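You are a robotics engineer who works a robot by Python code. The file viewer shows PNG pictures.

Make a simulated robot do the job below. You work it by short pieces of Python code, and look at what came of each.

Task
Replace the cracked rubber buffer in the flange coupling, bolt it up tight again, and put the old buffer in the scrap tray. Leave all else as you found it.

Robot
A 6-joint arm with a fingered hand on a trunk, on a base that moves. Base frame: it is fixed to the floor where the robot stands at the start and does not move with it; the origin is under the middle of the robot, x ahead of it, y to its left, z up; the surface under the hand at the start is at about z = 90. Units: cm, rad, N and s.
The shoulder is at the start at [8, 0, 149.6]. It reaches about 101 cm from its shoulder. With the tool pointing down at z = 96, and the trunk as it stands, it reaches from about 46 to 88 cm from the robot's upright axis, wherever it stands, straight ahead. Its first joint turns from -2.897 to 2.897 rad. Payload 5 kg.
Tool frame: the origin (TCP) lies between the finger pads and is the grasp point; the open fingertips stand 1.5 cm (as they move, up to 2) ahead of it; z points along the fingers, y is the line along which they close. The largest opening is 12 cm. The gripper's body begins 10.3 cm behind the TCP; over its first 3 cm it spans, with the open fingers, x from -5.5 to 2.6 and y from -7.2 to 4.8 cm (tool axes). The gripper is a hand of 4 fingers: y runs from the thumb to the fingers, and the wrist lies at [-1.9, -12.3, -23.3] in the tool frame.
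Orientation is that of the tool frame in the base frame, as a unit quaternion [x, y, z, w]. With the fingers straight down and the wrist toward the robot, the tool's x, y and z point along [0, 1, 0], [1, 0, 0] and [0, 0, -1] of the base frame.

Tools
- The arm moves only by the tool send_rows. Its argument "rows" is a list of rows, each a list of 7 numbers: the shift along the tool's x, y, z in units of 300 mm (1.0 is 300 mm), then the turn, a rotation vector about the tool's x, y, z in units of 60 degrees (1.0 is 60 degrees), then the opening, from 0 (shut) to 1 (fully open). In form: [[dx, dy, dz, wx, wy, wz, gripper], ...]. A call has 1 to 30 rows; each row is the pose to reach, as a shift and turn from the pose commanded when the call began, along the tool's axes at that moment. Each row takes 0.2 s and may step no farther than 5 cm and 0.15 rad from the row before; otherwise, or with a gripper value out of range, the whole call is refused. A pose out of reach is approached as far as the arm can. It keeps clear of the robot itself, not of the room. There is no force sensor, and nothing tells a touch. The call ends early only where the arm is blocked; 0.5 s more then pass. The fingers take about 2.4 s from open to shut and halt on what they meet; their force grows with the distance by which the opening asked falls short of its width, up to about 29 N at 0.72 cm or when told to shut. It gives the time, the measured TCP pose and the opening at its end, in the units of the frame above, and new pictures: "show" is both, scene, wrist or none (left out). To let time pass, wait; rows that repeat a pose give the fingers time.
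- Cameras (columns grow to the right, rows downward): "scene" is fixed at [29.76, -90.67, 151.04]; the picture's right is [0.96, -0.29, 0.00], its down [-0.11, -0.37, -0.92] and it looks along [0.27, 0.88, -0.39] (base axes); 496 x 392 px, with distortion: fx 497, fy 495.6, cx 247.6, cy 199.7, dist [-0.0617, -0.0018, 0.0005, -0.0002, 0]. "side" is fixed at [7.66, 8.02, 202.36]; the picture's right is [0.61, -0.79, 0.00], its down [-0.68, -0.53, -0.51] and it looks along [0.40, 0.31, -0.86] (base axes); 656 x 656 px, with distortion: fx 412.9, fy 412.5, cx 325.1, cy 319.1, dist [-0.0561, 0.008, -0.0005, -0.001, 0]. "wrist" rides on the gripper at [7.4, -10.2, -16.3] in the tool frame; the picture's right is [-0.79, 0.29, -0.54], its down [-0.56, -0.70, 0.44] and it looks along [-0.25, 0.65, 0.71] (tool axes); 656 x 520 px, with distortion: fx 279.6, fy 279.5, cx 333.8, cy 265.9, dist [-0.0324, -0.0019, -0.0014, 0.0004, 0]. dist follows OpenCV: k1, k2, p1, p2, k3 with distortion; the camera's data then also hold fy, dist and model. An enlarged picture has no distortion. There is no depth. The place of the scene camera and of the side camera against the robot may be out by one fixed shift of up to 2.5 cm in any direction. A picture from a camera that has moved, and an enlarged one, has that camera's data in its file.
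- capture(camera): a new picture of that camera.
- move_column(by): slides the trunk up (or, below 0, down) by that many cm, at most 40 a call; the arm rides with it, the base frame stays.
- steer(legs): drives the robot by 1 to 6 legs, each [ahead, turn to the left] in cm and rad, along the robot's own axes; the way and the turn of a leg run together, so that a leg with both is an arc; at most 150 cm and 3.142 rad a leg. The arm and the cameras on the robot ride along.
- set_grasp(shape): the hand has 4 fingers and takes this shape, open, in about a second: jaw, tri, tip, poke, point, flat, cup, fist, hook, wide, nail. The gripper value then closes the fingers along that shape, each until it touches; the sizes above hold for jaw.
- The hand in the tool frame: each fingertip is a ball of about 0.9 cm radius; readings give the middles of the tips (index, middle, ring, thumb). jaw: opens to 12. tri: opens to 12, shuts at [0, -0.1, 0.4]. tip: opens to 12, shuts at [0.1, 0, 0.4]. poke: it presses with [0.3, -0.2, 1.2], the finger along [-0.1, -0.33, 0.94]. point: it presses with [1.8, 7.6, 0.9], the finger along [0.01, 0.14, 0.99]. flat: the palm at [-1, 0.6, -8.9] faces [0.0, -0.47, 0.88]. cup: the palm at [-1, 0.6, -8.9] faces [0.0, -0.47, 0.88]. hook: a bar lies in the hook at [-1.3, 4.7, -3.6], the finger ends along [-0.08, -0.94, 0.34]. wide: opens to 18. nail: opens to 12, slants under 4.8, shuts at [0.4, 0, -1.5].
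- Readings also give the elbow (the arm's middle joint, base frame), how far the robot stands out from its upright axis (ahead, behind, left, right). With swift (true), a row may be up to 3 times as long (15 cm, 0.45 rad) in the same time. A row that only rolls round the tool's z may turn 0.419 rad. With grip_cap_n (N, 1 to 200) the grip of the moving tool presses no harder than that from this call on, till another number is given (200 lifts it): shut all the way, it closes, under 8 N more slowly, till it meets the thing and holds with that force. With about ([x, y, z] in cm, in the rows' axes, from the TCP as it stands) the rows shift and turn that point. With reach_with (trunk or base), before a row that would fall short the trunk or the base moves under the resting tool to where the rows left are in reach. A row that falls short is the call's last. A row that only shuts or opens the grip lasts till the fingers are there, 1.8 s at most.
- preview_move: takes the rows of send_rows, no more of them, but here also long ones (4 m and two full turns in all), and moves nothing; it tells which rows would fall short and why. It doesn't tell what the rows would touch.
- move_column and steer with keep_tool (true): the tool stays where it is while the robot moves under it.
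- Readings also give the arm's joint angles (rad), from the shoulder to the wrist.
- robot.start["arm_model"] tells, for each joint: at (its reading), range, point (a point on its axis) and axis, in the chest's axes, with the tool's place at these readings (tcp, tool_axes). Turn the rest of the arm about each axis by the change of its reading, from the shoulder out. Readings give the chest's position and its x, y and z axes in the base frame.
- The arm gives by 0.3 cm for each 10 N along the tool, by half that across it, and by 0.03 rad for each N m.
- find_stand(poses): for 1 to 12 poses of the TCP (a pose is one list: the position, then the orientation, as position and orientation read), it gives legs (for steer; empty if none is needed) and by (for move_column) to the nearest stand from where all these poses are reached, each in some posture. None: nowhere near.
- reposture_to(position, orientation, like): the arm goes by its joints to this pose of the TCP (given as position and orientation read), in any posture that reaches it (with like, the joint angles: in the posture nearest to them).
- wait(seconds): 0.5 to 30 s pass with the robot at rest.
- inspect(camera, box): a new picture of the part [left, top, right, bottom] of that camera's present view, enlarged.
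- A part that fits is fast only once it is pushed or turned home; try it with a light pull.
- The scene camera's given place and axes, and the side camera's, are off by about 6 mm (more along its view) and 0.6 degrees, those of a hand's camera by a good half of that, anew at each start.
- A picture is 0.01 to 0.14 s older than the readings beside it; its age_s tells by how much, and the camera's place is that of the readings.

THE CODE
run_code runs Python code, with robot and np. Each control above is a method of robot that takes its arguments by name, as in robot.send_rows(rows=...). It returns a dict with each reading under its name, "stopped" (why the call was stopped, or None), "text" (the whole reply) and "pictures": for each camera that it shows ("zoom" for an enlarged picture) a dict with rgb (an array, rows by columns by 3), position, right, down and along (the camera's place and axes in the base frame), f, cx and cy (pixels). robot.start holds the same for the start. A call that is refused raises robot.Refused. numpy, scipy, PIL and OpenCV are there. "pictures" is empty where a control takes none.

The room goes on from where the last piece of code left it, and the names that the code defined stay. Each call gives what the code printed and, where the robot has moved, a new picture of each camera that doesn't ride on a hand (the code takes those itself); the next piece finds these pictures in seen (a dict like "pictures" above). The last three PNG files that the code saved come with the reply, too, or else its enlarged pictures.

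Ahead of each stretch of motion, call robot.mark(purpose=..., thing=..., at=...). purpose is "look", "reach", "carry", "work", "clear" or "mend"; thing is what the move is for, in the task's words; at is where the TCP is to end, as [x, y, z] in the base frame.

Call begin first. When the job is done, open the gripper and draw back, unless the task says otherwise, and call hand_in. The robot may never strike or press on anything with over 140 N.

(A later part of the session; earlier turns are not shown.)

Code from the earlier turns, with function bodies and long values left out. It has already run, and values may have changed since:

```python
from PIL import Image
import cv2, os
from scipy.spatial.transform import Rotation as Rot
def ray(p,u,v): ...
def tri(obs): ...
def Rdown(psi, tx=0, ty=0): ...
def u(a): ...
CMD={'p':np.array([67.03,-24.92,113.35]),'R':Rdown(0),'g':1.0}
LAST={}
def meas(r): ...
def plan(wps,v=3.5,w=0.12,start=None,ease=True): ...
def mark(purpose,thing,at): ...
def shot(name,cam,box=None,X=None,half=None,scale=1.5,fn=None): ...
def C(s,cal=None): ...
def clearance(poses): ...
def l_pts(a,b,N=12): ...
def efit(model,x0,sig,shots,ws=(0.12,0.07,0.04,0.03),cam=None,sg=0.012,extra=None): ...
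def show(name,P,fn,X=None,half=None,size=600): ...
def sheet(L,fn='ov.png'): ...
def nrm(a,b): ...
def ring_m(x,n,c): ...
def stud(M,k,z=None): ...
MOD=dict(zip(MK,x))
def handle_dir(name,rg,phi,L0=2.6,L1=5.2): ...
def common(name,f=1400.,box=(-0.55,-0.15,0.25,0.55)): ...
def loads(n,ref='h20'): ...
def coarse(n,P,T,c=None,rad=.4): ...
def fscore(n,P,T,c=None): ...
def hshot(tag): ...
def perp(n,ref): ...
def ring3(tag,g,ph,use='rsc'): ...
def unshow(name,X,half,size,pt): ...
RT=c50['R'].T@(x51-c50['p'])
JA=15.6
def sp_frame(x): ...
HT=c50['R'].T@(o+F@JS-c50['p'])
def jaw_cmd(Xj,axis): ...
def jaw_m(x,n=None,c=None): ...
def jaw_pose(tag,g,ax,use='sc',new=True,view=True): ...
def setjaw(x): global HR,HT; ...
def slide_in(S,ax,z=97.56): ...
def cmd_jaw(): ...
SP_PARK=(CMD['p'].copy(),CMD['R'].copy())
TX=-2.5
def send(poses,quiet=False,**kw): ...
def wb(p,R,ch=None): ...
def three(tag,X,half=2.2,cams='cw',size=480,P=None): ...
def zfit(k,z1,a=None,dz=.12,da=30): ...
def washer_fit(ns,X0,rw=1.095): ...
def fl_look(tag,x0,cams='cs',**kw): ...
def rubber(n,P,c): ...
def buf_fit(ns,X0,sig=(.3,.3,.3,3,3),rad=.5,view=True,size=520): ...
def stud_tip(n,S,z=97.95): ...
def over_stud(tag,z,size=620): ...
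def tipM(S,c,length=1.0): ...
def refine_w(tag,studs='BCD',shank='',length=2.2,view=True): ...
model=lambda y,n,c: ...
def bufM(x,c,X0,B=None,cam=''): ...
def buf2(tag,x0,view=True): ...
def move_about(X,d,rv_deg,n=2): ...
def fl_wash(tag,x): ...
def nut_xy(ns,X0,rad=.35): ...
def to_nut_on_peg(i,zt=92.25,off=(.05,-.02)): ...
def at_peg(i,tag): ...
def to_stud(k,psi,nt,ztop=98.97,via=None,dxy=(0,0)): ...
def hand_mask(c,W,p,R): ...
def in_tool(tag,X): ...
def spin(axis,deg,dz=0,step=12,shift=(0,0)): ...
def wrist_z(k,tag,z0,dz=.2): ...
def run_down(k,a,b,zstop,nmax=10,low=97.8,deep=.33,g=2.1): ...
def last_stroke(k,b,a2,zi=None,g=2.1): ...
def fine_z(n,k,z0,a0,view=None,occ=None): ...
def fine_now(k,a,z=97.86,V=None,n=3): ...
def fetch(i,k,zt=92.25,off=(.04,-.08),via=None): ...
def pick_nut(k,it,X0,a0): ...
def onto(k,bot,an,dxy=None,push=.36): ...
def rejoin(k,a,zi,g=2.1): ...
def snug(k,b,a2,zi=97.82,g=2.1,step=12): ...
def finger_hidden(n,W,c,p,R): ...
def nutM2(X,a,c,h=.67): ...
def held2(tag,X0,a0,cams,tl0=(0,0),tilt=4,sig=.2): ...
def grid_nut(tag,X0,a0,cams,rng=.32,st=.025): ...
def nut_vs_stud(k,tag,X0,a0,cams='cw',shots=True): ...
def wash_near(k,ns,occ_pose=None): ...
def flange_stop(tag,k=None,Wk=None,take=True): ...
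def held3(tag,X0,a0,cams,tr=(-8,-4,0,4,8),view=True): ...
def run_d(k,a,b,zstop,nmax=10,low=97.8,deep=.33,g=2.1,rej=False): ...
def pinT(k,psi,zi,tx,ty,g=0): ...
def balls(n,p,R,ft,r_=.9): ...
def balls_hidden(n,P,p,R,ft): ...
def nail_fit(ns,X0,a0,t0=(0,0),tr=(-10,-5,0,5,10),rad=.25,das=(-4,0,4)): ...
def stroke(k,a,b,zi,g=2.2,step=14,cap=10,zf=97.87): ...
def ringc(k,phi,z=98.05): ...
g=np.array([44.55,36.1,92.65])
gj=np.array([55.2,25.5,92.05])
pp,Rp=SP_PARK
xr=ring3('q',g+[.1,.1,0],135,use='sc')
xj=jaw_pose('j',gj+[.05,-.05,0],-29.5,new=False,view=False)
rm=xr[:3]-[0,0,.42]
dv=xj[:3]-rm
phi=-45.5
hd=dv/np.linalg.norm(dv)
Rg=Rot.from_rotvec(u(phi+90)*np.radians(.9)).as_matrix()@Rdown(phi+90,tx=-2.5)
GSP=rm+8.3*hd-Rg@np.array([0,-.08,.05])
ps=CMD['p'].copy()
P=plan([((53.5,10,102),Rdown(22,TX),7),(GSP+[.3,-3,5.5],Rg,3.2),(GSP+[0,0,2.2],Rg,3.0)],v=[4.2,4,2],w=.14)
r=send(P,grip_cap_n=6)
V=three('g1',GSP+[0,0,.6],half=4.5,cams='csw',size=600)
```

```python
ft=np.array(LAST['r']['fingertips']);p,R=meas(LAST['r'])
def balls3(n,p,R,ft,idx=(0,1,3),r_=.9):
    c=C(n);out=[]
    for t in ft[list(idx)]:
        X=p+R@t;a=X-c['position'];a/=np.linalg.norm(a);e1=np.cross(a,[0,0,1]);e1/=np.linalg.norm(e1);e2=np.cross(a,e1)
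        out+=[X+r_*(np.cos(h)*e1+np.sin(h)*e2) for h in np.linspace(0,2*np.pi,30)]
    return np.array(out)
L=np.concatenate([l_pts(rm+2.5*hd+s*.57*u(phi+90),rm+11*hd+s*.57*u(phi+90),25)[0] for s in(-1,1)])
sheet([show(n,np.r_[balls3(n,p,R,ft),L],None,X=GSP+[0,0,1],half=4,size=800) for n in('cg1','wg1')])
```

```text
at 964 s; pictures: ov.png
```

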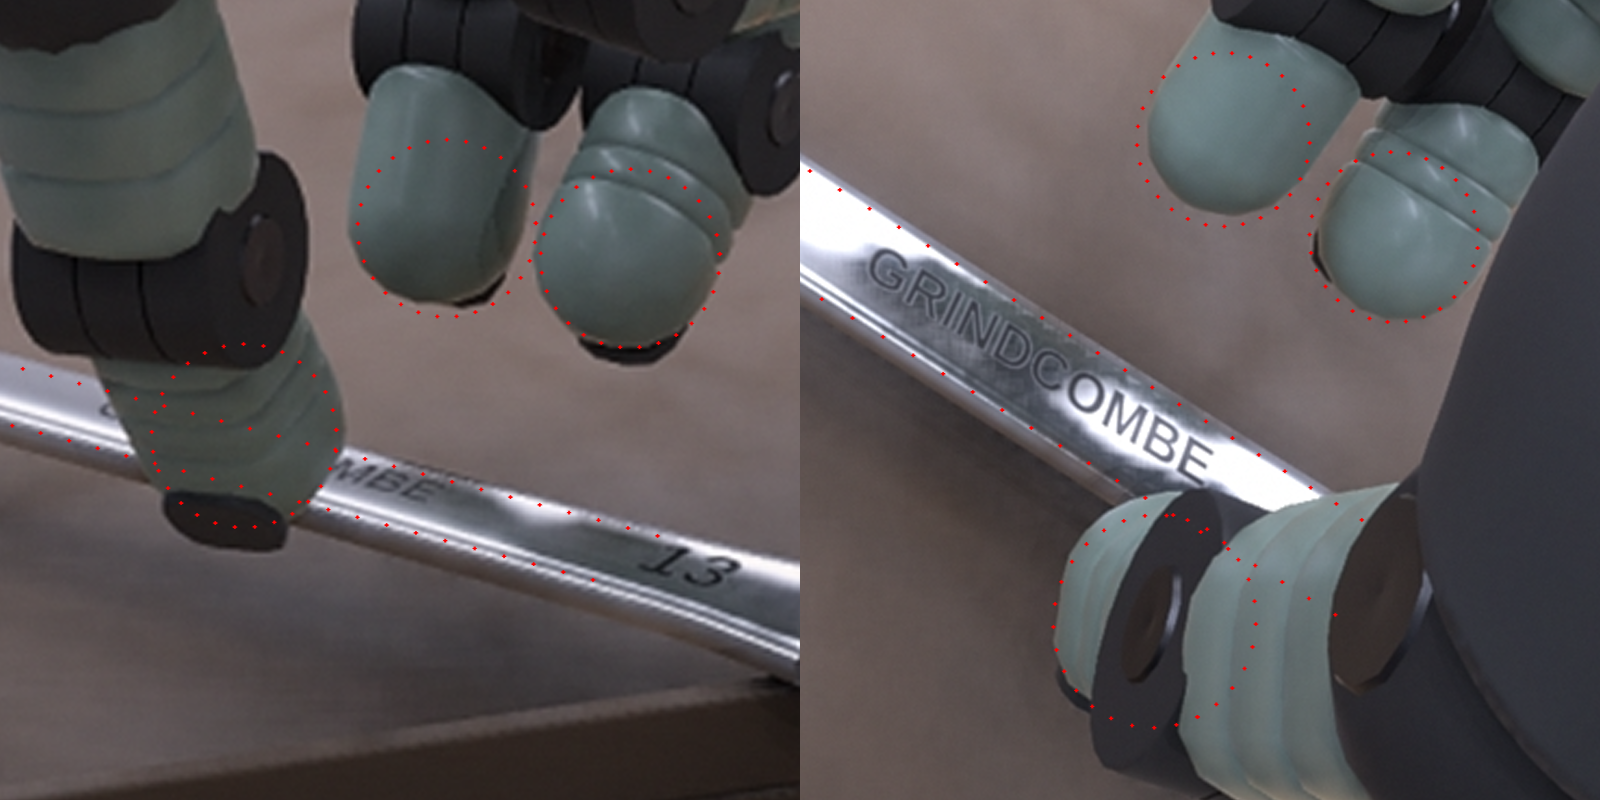

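```python
gp=GSP+[0,0,.05]
mark('reach','spanner',gp)
r=send([(gp+[0,0,z],Rg,g/12) for z,g in((1.5,2.8),(.7,2.5),(.2,2.2),(0,2.2))]+[(gp,Rg,0)],grip_cap_n=6);print(r['fingertips'])
hshot('g2');V=three('g2',GSP,half=4,cams='cw',size=700);sheet(V)
```

```text
t 966.6 p [50.54 30.26 92.25] dp [-0.036 -0.052  0.024] drot(deg,base) [-0.24 -0.24 -0.28] yaw 44.2 grip 1.1 STOP: None
[[1.08, 1.32, 0.49], [-1.11, 1.42, 0.47], [-3.31, -0.79, -7.12], [-0.03, -1.54, 0.26]]
at 967 s; pictures: scene, side, ov.png
```

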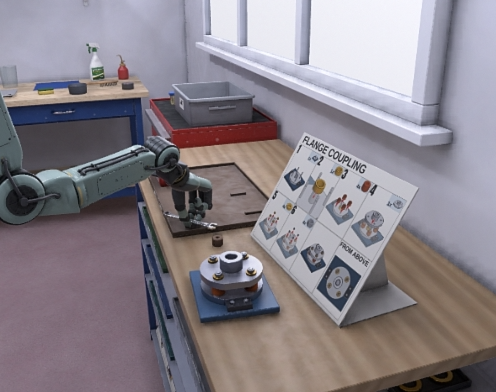

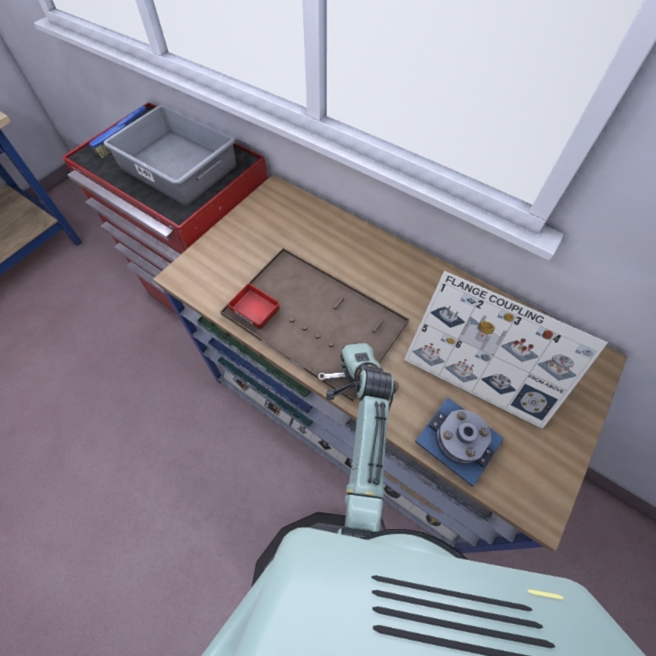

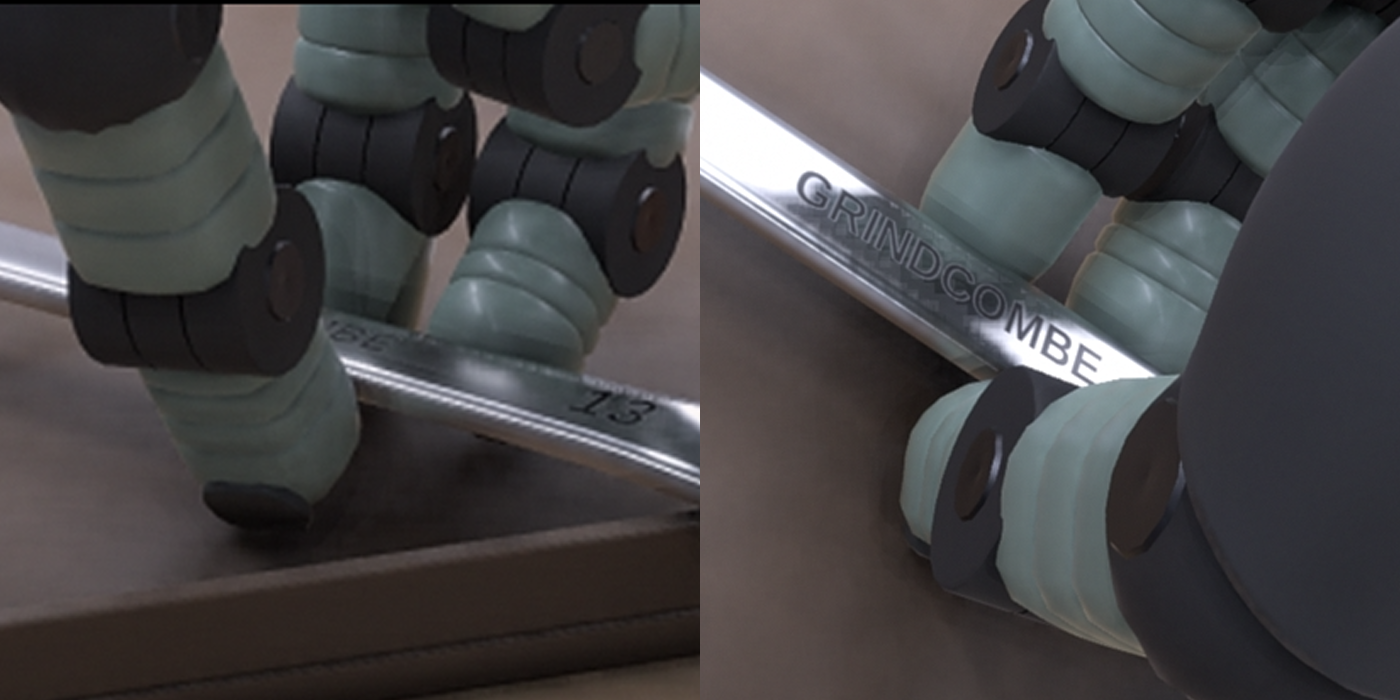

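```python
ps=CMD['p'].copy()
mark('carry','spanner',ps+[0,-1,4.5])
r=send([(ps,Rg,0)]+[(ps+[0,y,z],Rg,0) for y,z in((0,.4),(0,1.4),(-.3,3),(-1,4.5))],grip_cap_n=12);print(r['fingertips'])
def sp_meas(tag,gr,gj,phi,view=True):
    shot('s'+tag,'side',X=gr,half=4,fn='t');shot('c'+tag,'scene',X=gr,half=4,fn='t');shot('r'+tag,'wrist',X=gr-[0,0,.5],half=2.6,fn='t')
    shot('sj'+tag,'side',X=gj,half=4,fn='t');shot('cj'+tag,'scene',X=gj,half=4,fn='t');os.remove('t.png');hshot(tag)
    sheet([show(k+tag,gr[None],None,X=gr,half=2.3,size=360) for k in 'rsc']+[show(k+'j'+tag,gj[None],None,X=gj,half=2.3,size=360) for k in 'sc'])
dd=CMD['p']-GSP;gr=xr[:3]+dd;gj=xj[:3]+dd
sp_meas('g3',gr,gj,phi)
```

```text
t 968.1 p [50.56 29.24 96.62] dp [-0.016 -0.072 -0.106] drot(deg,base) [-0.24 -0.24 -0.28] yaw 44.2 grip 0.95 STOP: None
[[1.17, 1.29, 0.37], [-1.16, 1.31, 0.44], [-3.32, -0.5, -7.67], [-0.01, -1.33, 0.3]]
at 968 s; pictures: scene, side, ov.png
```

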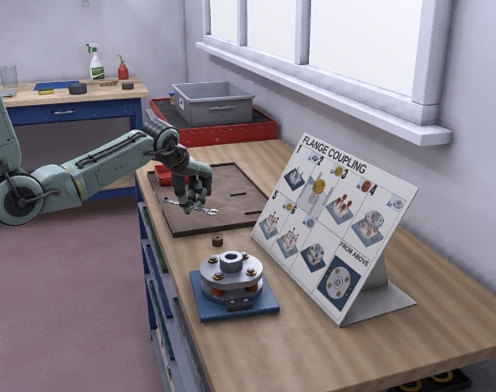

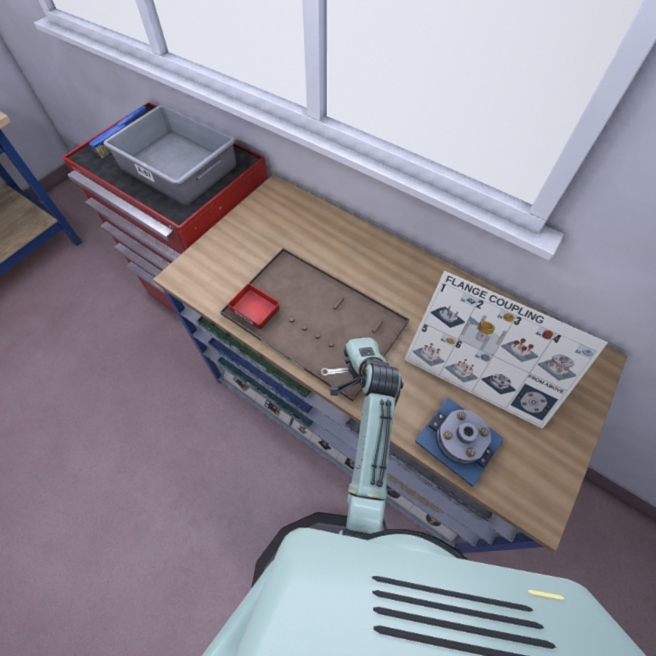

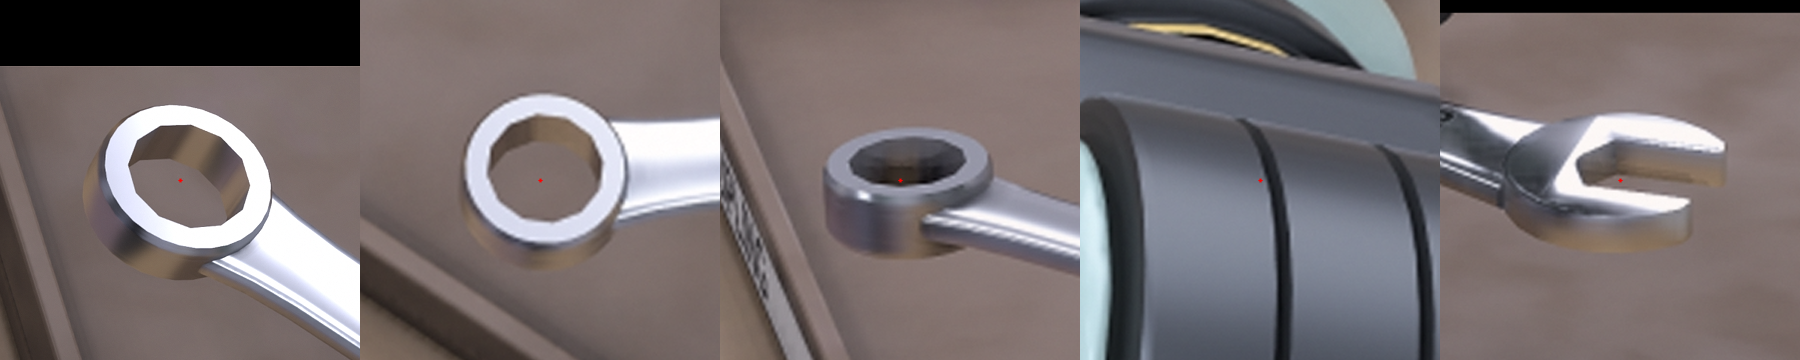

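```python
x2=ring3('g3',gr+[.08,.05,.15],135,use='sc')
x3=ring3('g3',x2[:3],x2[5],use='rsc')
j2=jaw_pose('jg3',gj+[.05,0,0],-31,use='c',new=False,view=False)
o,F=sp_frame(x2);print('jaw by ring frame',o+F@[15.16,0,-.42])
print('ring in cmd',CMD['R'].T@(x2[:3]-CMD['p']),'jaw',CMD['R'].T@(j2[:3]-CMD['p']))
sheet([show(k+'g3',ring_m(x2,0,0)[0],None,X=x2[:3],half=2,size=450) for k in 'rsc']+[show('cjg3',jaw_m(j2)[0],None,X=j2[:3],half=2,size=450)])
```

```text
ring [ 44.788  35.159  97.477   0.587  -2.402 135.315] [0.97, 0.92]
ring [ 44.788  35.158  97.477   0.614  -2.388 135.541] [0.17, 0.97, 0.92]
jaw [ 55.526  24.308  96.529   0.466  -2.068 -31.36 ] 0 [1.0]
jaw by ring frame [55.564 24.532 96.5  ]
ring in cmd [ 8.238 -0.003 -0.622] jaw [-7.041  0.02   0.088]
at 968 s; pictures: ov.png
```

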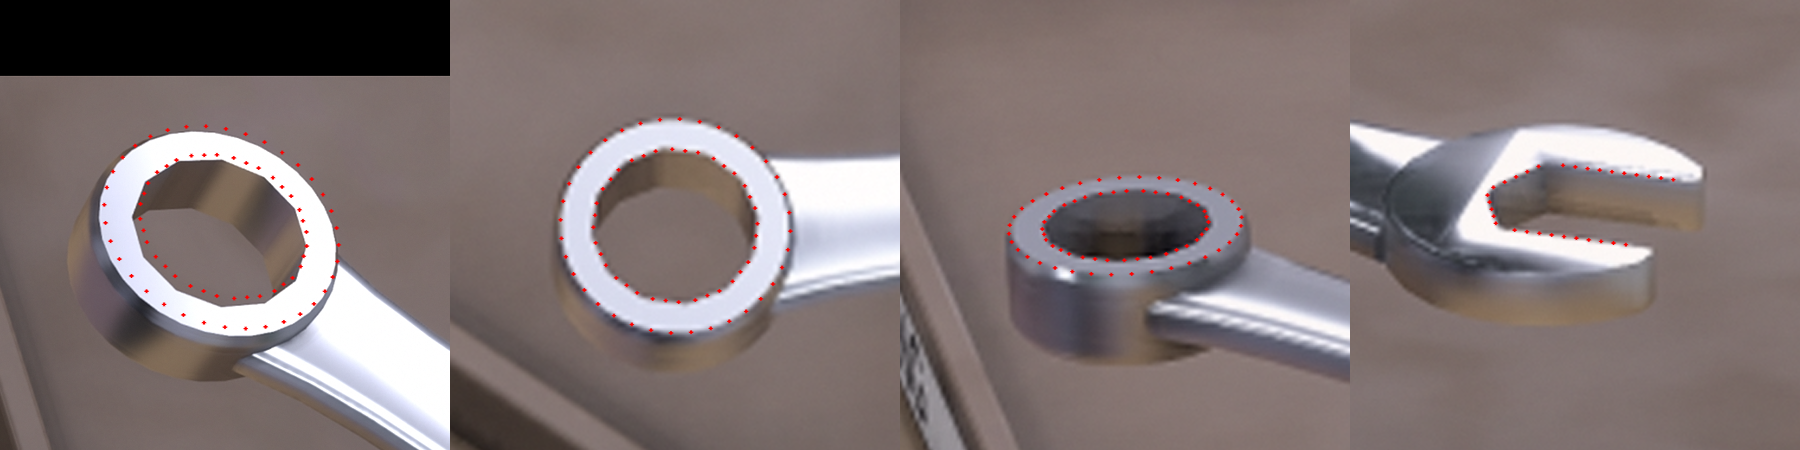

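```python
jm=np.array([55.57,24.52,96.45]);nsp=nrm(.7,-2.5);nsp/=np.linalg.norm(nsp)
Rl=Rot.from_rotvec(np.cross(nsp,[0,0,1])).as_matrix()@CMD['R']
RT=CMD['R'].T@(x2[:3]-CMD['p']);HT=CMD['R'].T@(jm-CMD['p'])
RR=Rot.from_euler('z',44.6,degrees=True).as_matrix()@Rl;HR=Rot.from_euler('z',-(-30.5-JA),degrees=True).as_matrix()@Rl
print(RT,HT,RR@RT,HR@HT)
SC_=stud(MOD,'C');axC=-70.7
p1,R1=jaw_cmd(np.r_[SC_[:2],97.9]-2.3*u(axC),axC)
P=plan([(p1+[-1.5,9,1.6],jaw_cmd(SC_,axC+9)[1],None),(p1+[-.3,1.5,.6],R1,None),(p1,R1,None)],v=[3.5,2.6,1.2],w=.12);clearance(P)
print([(p_+R_@HT).round(1).tolist() for p_,R_,_ in P])
mark('carry','spanner',p1);r=send(P);print(r['fingertips'])
xj=jaw_pose('j1',cmd_jaw(),axC);print(xj[:3]-cmd_jaw())
```

```text
[ 8.238 -0.003 -0.622] [-6.922  0.196  0.176] [-8.249  0.112  0.424] [ 6.921  0.273 -0.006]
clear wrist/hand/cam [27.41   6.084 27.287] ik err 0.0 q end [-0.17  -0.068  0.     1.926 -0.084 -1.196  0.091]
[[55.6, 23.0, 97.0], [55.5, 19.9, 98.0], [55.4, 16.6, 98.8], [55.3, 13.5, 99.3], [55.2, 10.5, 99.5], [55.2, 7.4, 99.3], [55.2, 4.5, 98.8], [55.4, 2.5, 98.4], [55.6, 1.6, 98.1], [55.7, 1.4, 97.9]]
t 970.3 p [54.97  8.27 97.85] dp [ 0.028 -0.005 -0.056] drot(deg,base) [-0.13 -0.   -0.03] yaw 4.3 grip 0.95 STOP: None
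[[1.17, 1.29, 0.37], [-1.16, 1.31, 0.44], [-3.32, -0.5, -7.67], [-0.01, -1.33, 0.3]]
jaw [ 55.6     1.496  97.989  -1.74    0.263 -70.024] [0.01, 0.01] [0.47, 0.66]
[-0.061  0.11   0.089]
at 970 s; pictures: scene, side, ov.png
```

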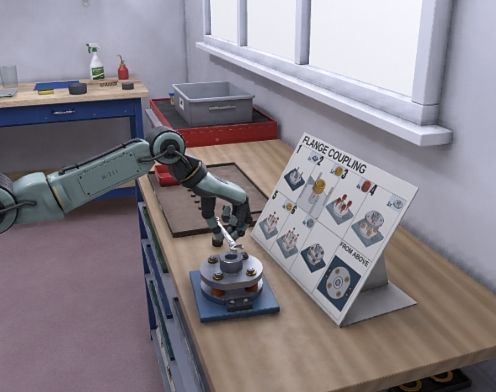

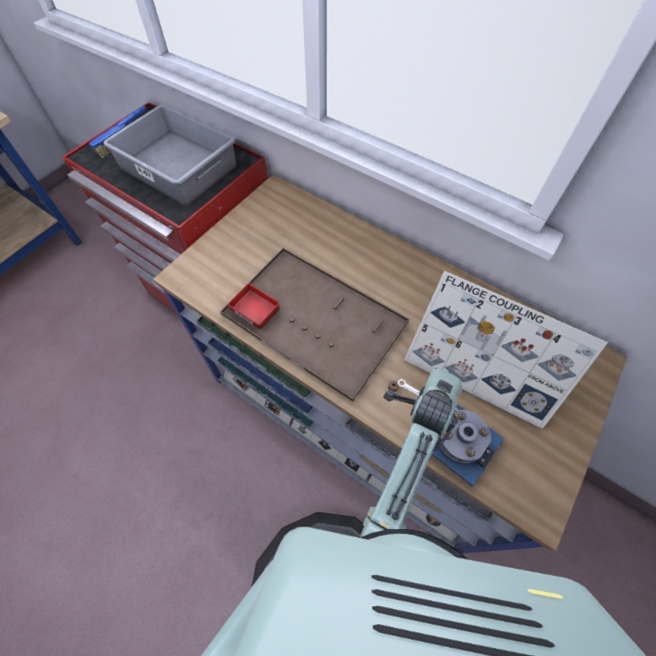

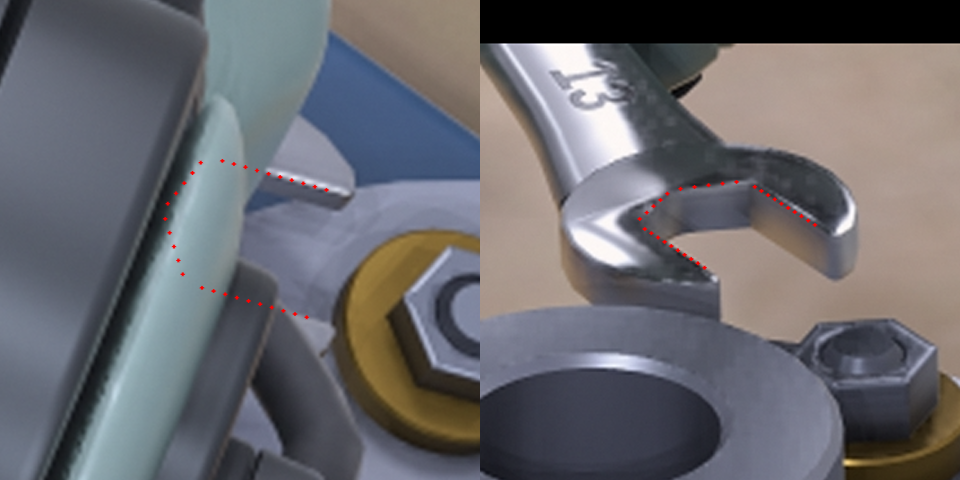

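```python
xj[5]=-70.3;setjaw(xj);hshot('j1')
r=slide_in(SC_,axC);print(r['fingertips'])
hshot('j2');perp('hj2','hj1');loads('hj2','hj1')
V=three('j2',np.r_[SC_[:2],97.6],half=2.4,cams='cs',size=650);sheet(V+[cv2.resize(common('hj2'),(743,650))])
```

```text
t 972.3 p [55.85  6.06 97.47] dp [ 0.03   0.068 -0.007] drot(deg,base) [-0.13 -0.17  0.05] yaw 4.0 grip 0.55 STOP: None
[[0.99, 0.81, 0.38], [-1.14, 0.67, 0.19], [-3.26, -0.54, -7.82], [0.08, -0.42, 0.08]]
hj2 text along 11.8 across 22.1 | ring along -25.6 across 0.9 | thumb along -5.9 across -25.9
hj2 {'thumb': (9, -25), 'index': (-1, 25), 'text': (-2, 25), 'ring': (-22.1, -13.1)}
at 972 s; pictures: scene, side
```

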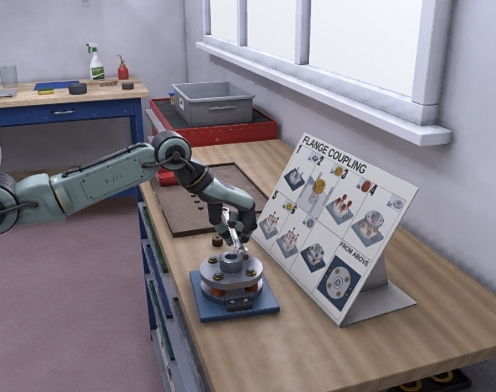

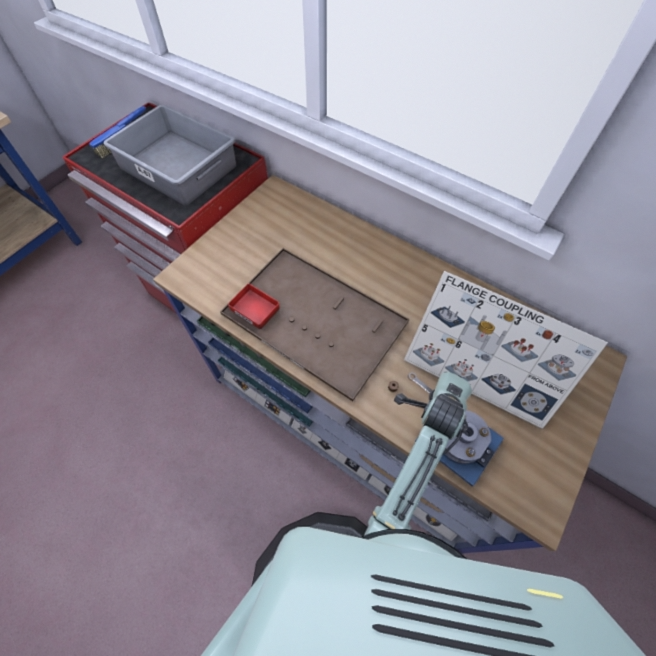

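```python
V=three('j3',np.r_[SC_[:2],97.6]+[0,4,0],half=9,cams='csw',size=650);sheet(V)
```

```text
at 972 s; pictures: ov.png
```

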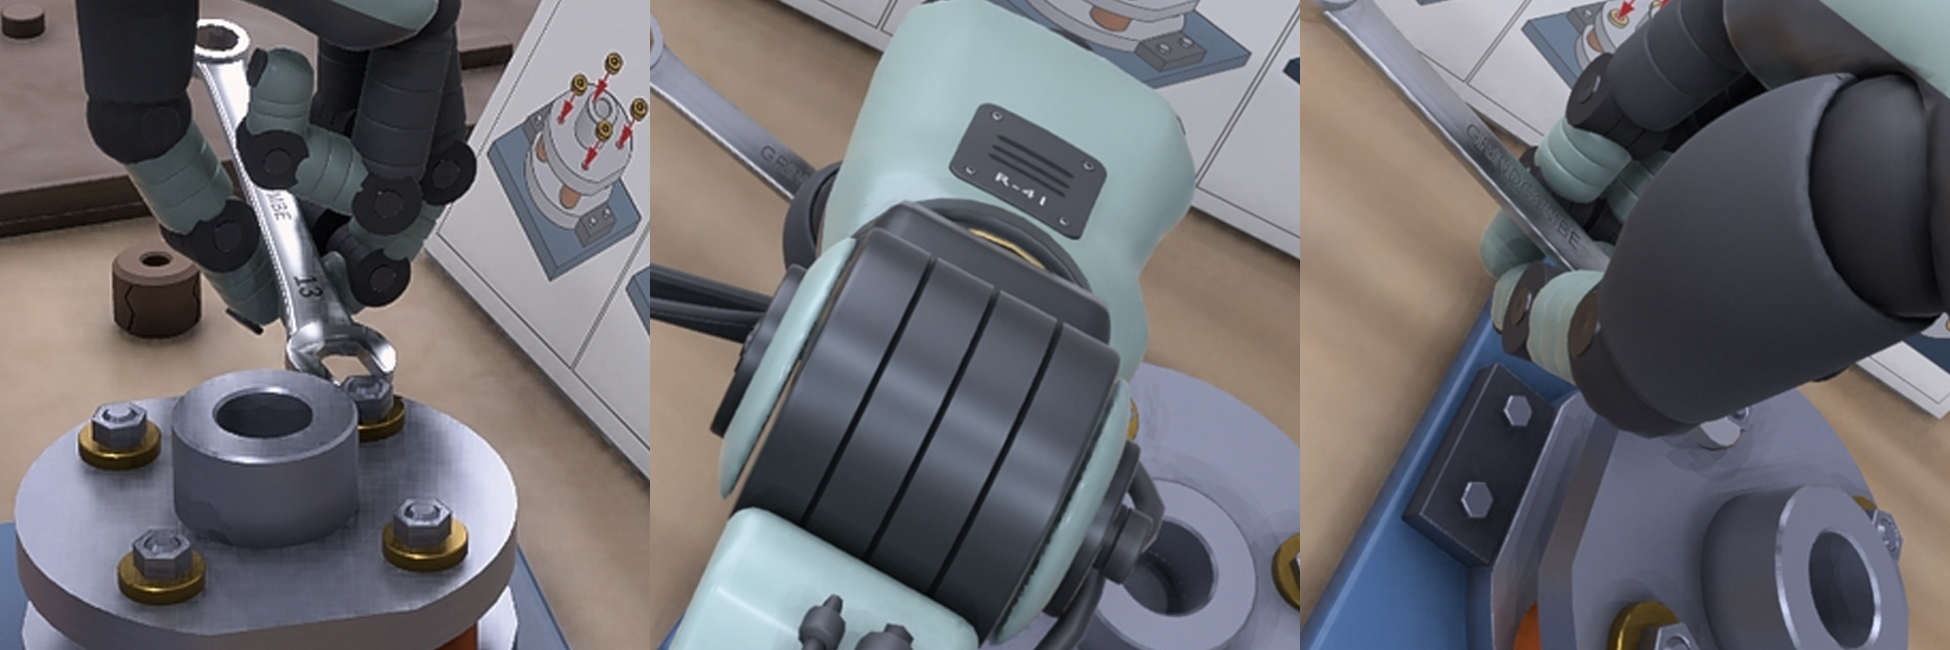

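```python
V1=three('j4',np.array([56.2,1.5,98.2]),half=3.2,cams='c',size=800)
V2=three('j5',np.array([55.6,6.5,99.5]),half=4.5,cams='w',size=800)
sheet(V1+V2)
gr=tri([(C('cj3'),*unshow('cj3',222,38,np.r_[SC_[:2],97.6]+[0,4,0],9,650)),(C('sj3'),*unshow('sj3',-5,45,np.r_[SC_[:2],97.6]+[0,4,0],9,650))]) if 0 else None
```

```text
at 972 s; pictures: ov.png
```

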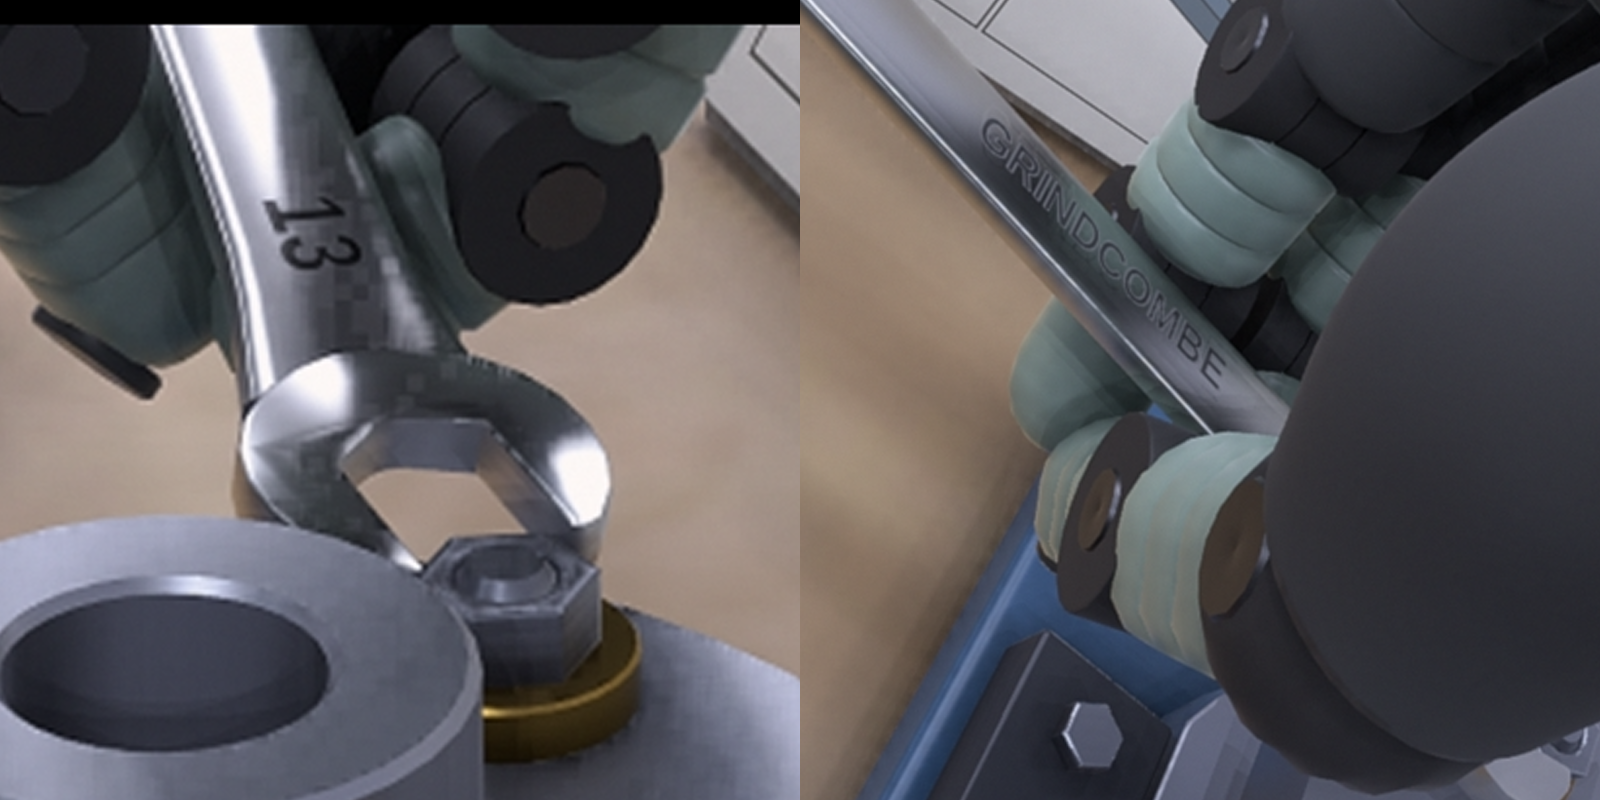

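```python
Xv=np.r_[SC_[:2],97.6]+[0,4,0]
o1=(C('cj3'),*unshow('cj3',Xv,9,650,(222,38)));o2=(C('sj3'),*unshow('sj3',Xv,9,650,(-12,42)))
gr,e=tri([o1,o2]);print(gr,e)
shot('sk1','side',X=gr,half=4,fn='t');shot('ck1','scene',X=gr,half=4,fn='t');shot('rk1','wrist',X=gr,half=3,fn='t');os.remove('t.png')
sheet([show(k+'k1',gr[None],None,X=gr,half=2.5,size=500) for k in 'scr'])
```

```text
[ 56.401  14.74  101.316] [0.09, 0.09]
at 972 s; pictures: ov.png
```

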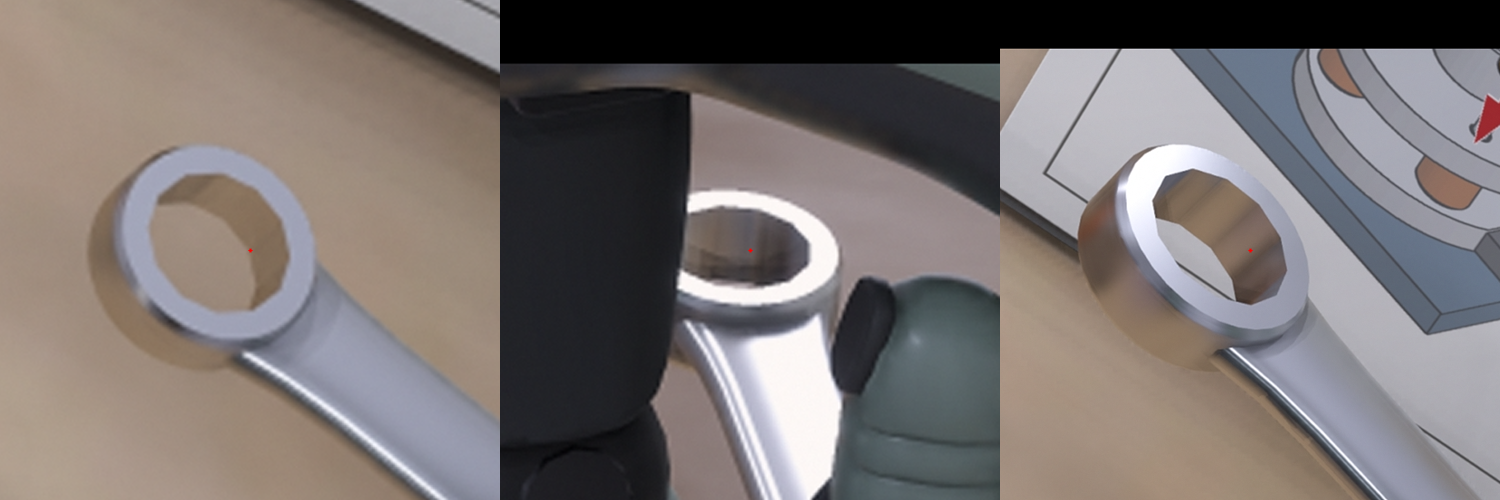

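```python
obs=[(C(k+'k1'),*unshow(k+'k1',gr,2.5,500,pt)) for k,pt in(('s',(218,242)),('c',(240,246)),('r',(220,237)))]
g2,e=tri(obs);print(g2,e)
x=np.r_[g2,0,-13,92,.746,1.023];x,_=efit(ring_m,x,[.1,.1,.1,6,6,8,.0005,.0005],['sk1','rk1'],ws=(.12,.07,.04,.03));print(x,[fscore(k+'k1',*ring_m(x,0,0)) for k in 'src'])
o,F=sp_frame(x);jg=o+F@[15.16,0,-.42];print('jaw',jg,'F',F)
xj=np.r_[jg,x[3],x[4],x[5]-180+15];d,sc=coarse('cj4',*jaw_m(xj),rad=.5);print(d,sc)
p,R=meas(LAST['r']);print('in tool ring',R.T@(o-p),'jaw',R.T@(jg-p),'n',R.T@F[:,2])
sheet([show(k+'k1',ring_m(x,0,0)[0],None,X=x[:3],half=2,size=450) for k in 'scr']+[show('cj4',jaw_m(xj)[0],None,X=jg,half=2,size=450)])
```

```text
[ 56.351  15.045 101.23 ] [0.03, 0.02, 0.01]
[ 56.275  15.025 101.339   4.446 -10.78   88.93    0.746   1.023] [0.96, 0.86, 0.16]
jaw [55.741  0.205 98.163] F [[-0.033  0.997  0.076]
 [-0.983 -0.019 -0.184]
 [-0.182 -0.081  0.98 ]]
[ 0.358 -0.146 -0.092] 0.72
in tool ring [ 8.81   1.143 -4.075] jaw [-5.85  -0.499 -0.552] n [-0.215  0.087 -0.973]
at 972 s; pictures: ov.png
```

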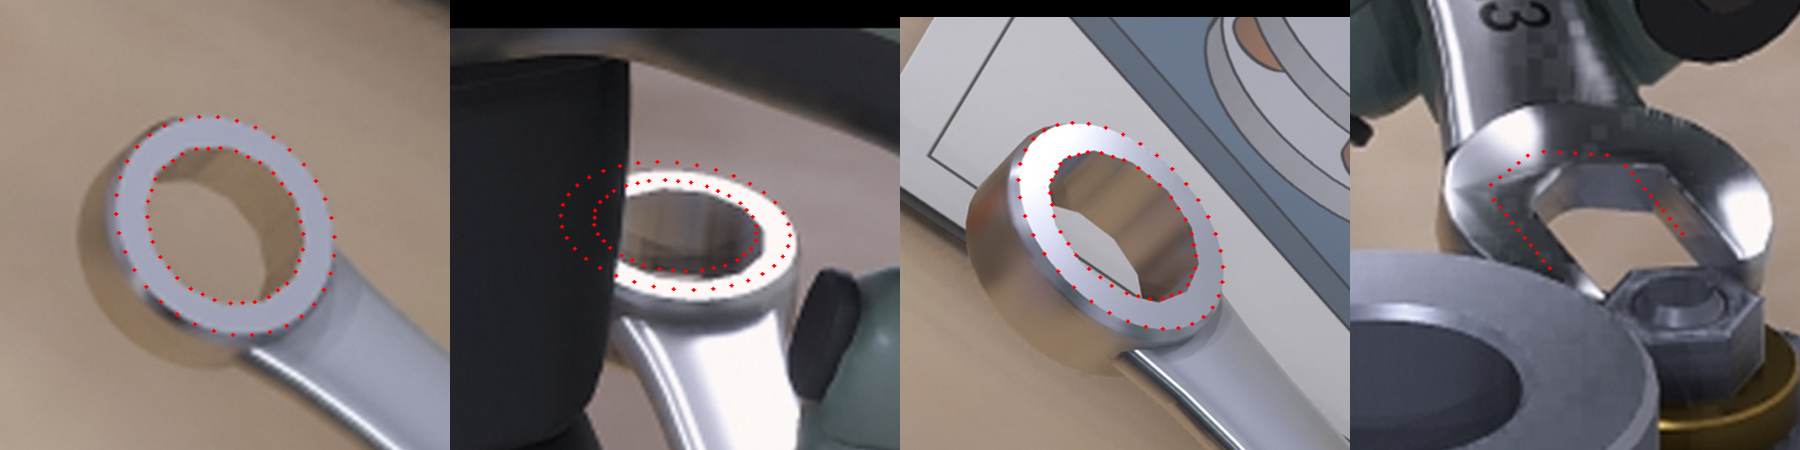

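```python
hshot('k1');ps=CMD['p'].copy();R_=CMD['R']
print('nut C',zfit('C',97.83,49,dz=.05)[0])
P=[(ps+d*u(104)+[0,0,z],R_,0) for d,z in((.15,.03),(.45,.1),(.9,.22),(1.5,.4),(2.1,.6),(2.5,.7))]
mark('mend','spanner',P[-1][0]);r=send(P);print(r['fingertips'])
hshot('k2');dd=CMD['p']-ps
sp_meas('k2',g2+dd,np.array([56.1,.15,98.0])+dd,-91)
V=np.array(Image.open('ov.png'));Image.fromarray(np.concatenate([common('hk1'),common('hk2')],1)).save('h.png')
print('nut C',zfit('C',97.83,49,dz=.05)[0])
```

```text
nut C (97.802, 49.0, 0.45)
t 974.0 p [55.09  8.38 98.1 ] dp [-0.125 -0.038 -0.077] drot(deg,base) [-0.21 -0.09 -0.11] yaw 3.8 grip 0.23 STOP: None
[[1.16, 0.91, 0.44], [-1.03, 0.65, 0.55], [-3.29, -0.95, -6.62], [0.04, -1.28, 0.32]]
nut C (97.808, 55.0, 0.49)
at 974 s; pictures: scene, side, ov.png
```

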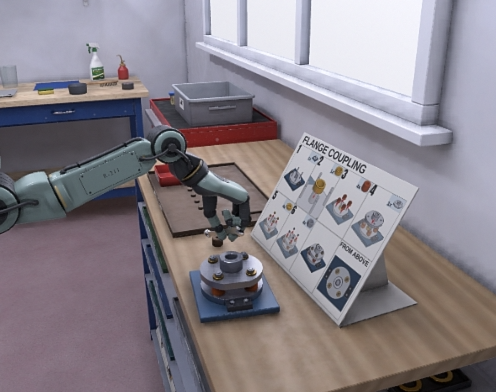

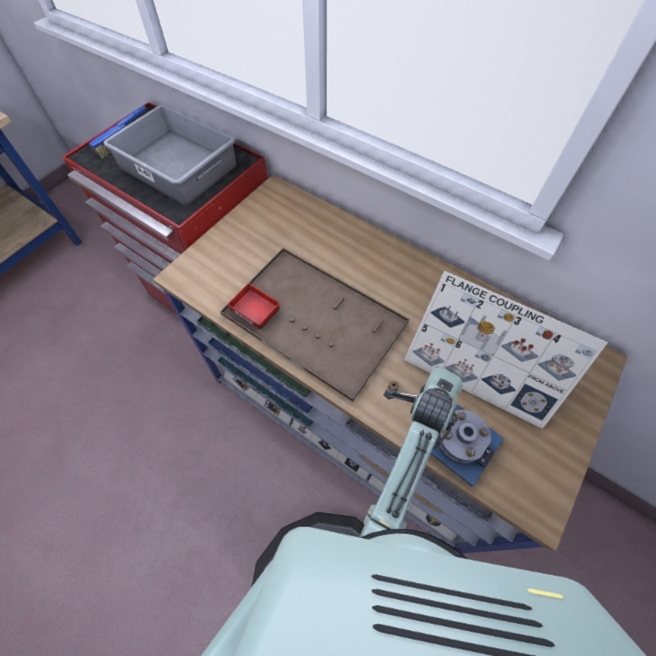

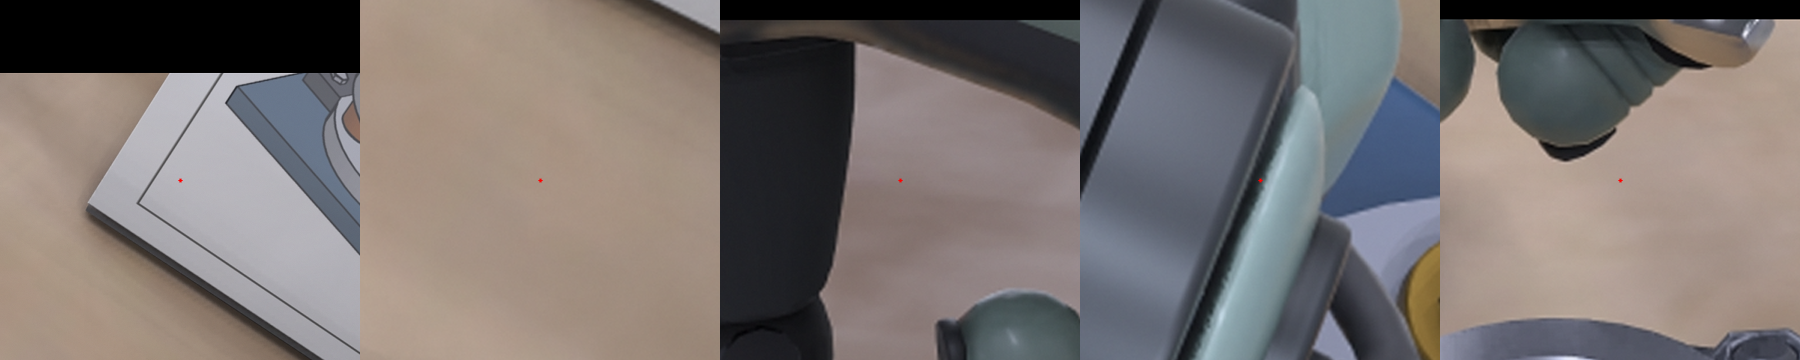

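```python
Xv=CMD['p']+[0,1.5,-1]
V=three('k3',Xv,half=8,cams='csw',size=650);sheet(V)
shot('wfull','wrist',fn='wfull')
```

```text
at 974 s; pictures: ov.png, wfull.png
```

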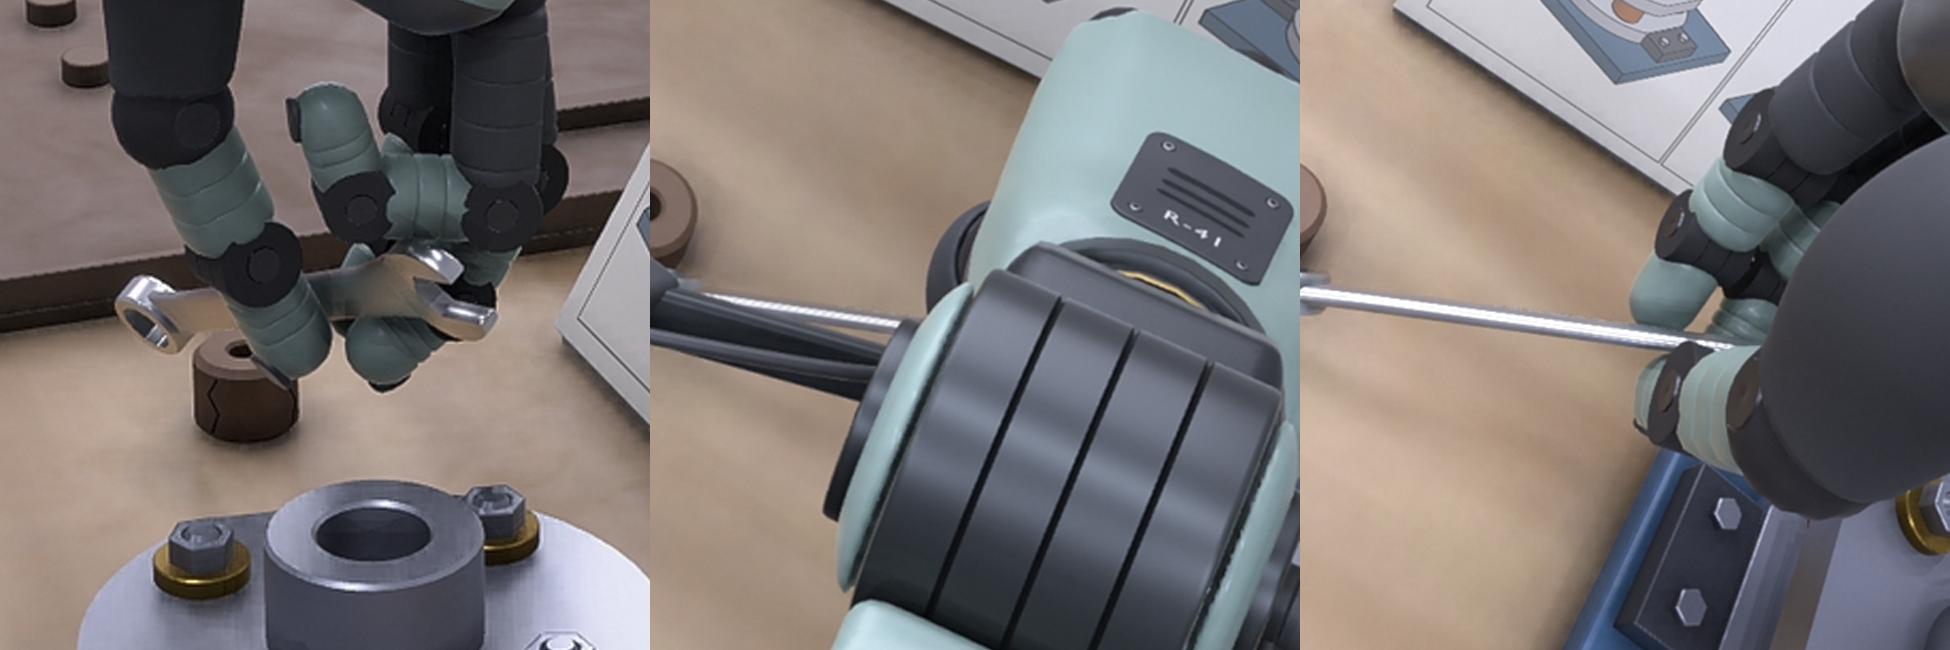

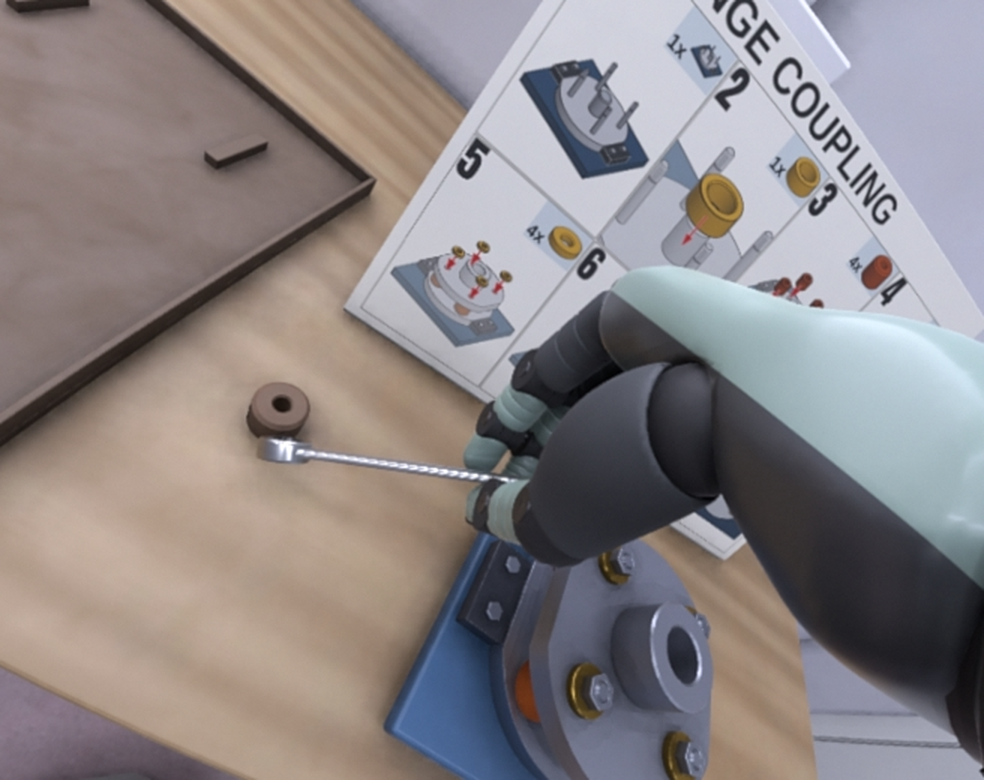

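```python
o1=(C('ck3'),*unshow('ck3',Xv,8,650,(149,314)));o2=(C('wfull'),283,450)
rc,e=tri([o1,o2]);print('ring mid',rc,e)
cc=C('ck3');q=unshow('ck3',Xv,8,650,(450,293));dr_=ray(cc,*q);print(dr_)
```

```text
ring mid [52.169 16.847 94.557] [0.03, 0.03]
(array([ 31.084, -90.508, 150.022]), array([ 0.235,  0.862, -0.45 ]))
at 974 s; pictures: none, as the robot has not moved
```

```python
o_,d_=dr_;b=d_@(o_-rc);disc=b*b-((o_-rc)@(o_-rc)-15.16**2);jm=o_+(-b-np.sqrt(disc))*d_;print('jaw',jm)
hd=(jm-rc)/15.16;wv=rc-C('wfull')['position'];wv/=np.linalg.norm(wv);nn=np.cross(hd,wv);nn/=np.linalg.norm(nn);nn*=np.sign(nn[2]);print('hd',hd,'n',nn)
p,R=meas(LAST['r']);print('tool: ring',R.T@(rc-p),'jaw',R.T@(jm-p),'hd',R.T@hd,'n',R.T@nn)
def sp_pts(rc,hd,nn):
    w=np.cross(nn,hd);F=np.stack([hd,w,nn],1);L=[]
    for z in(-.42,.42): L+=[[1.05*np.cos(a),1.05*np.sin(a),z] for a in np.linspace(0,6.28,24)]
    L+=[[s,y,0] for s in np.arange(2,13,.5) for y in(-.57,.57)]
    c_,s_=np.cos(np.radians(15)),np.sin(np.radians(15))
    for a,b in((.86,.675),(.2,.675),(-.5,.675),(-.83,0),(-.5,-.675),(.2,-.675),(.86,-.675)):
        for z in(-.23,.23): L.append([15.16+a*c_-b*s_,a*s_+b*c_,z])
    return rc+np.array(L)@F.T
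PS=sp_pts(rc,hd,nn)
sheet([show('ck3',PS,None,X=Xv,half=5.5,size=900),show('wk3',PS,None,X=Xv+[-1,3,0],half=7,size=900)])
```

```text
jaw [ 56.752   3.804 100.777]
hd [ 0.302 -0.86   0.41 ] n [0.805 0.461 0.373]
tool: ring [ 8.736 -2.431  3.247] jaw [-4.748  1.415 -2.515] hd [-0.889  0.254 -0.38 ] n [ 0.396  0.843 -0.365]
at 974 s; pictures: ov.png
```

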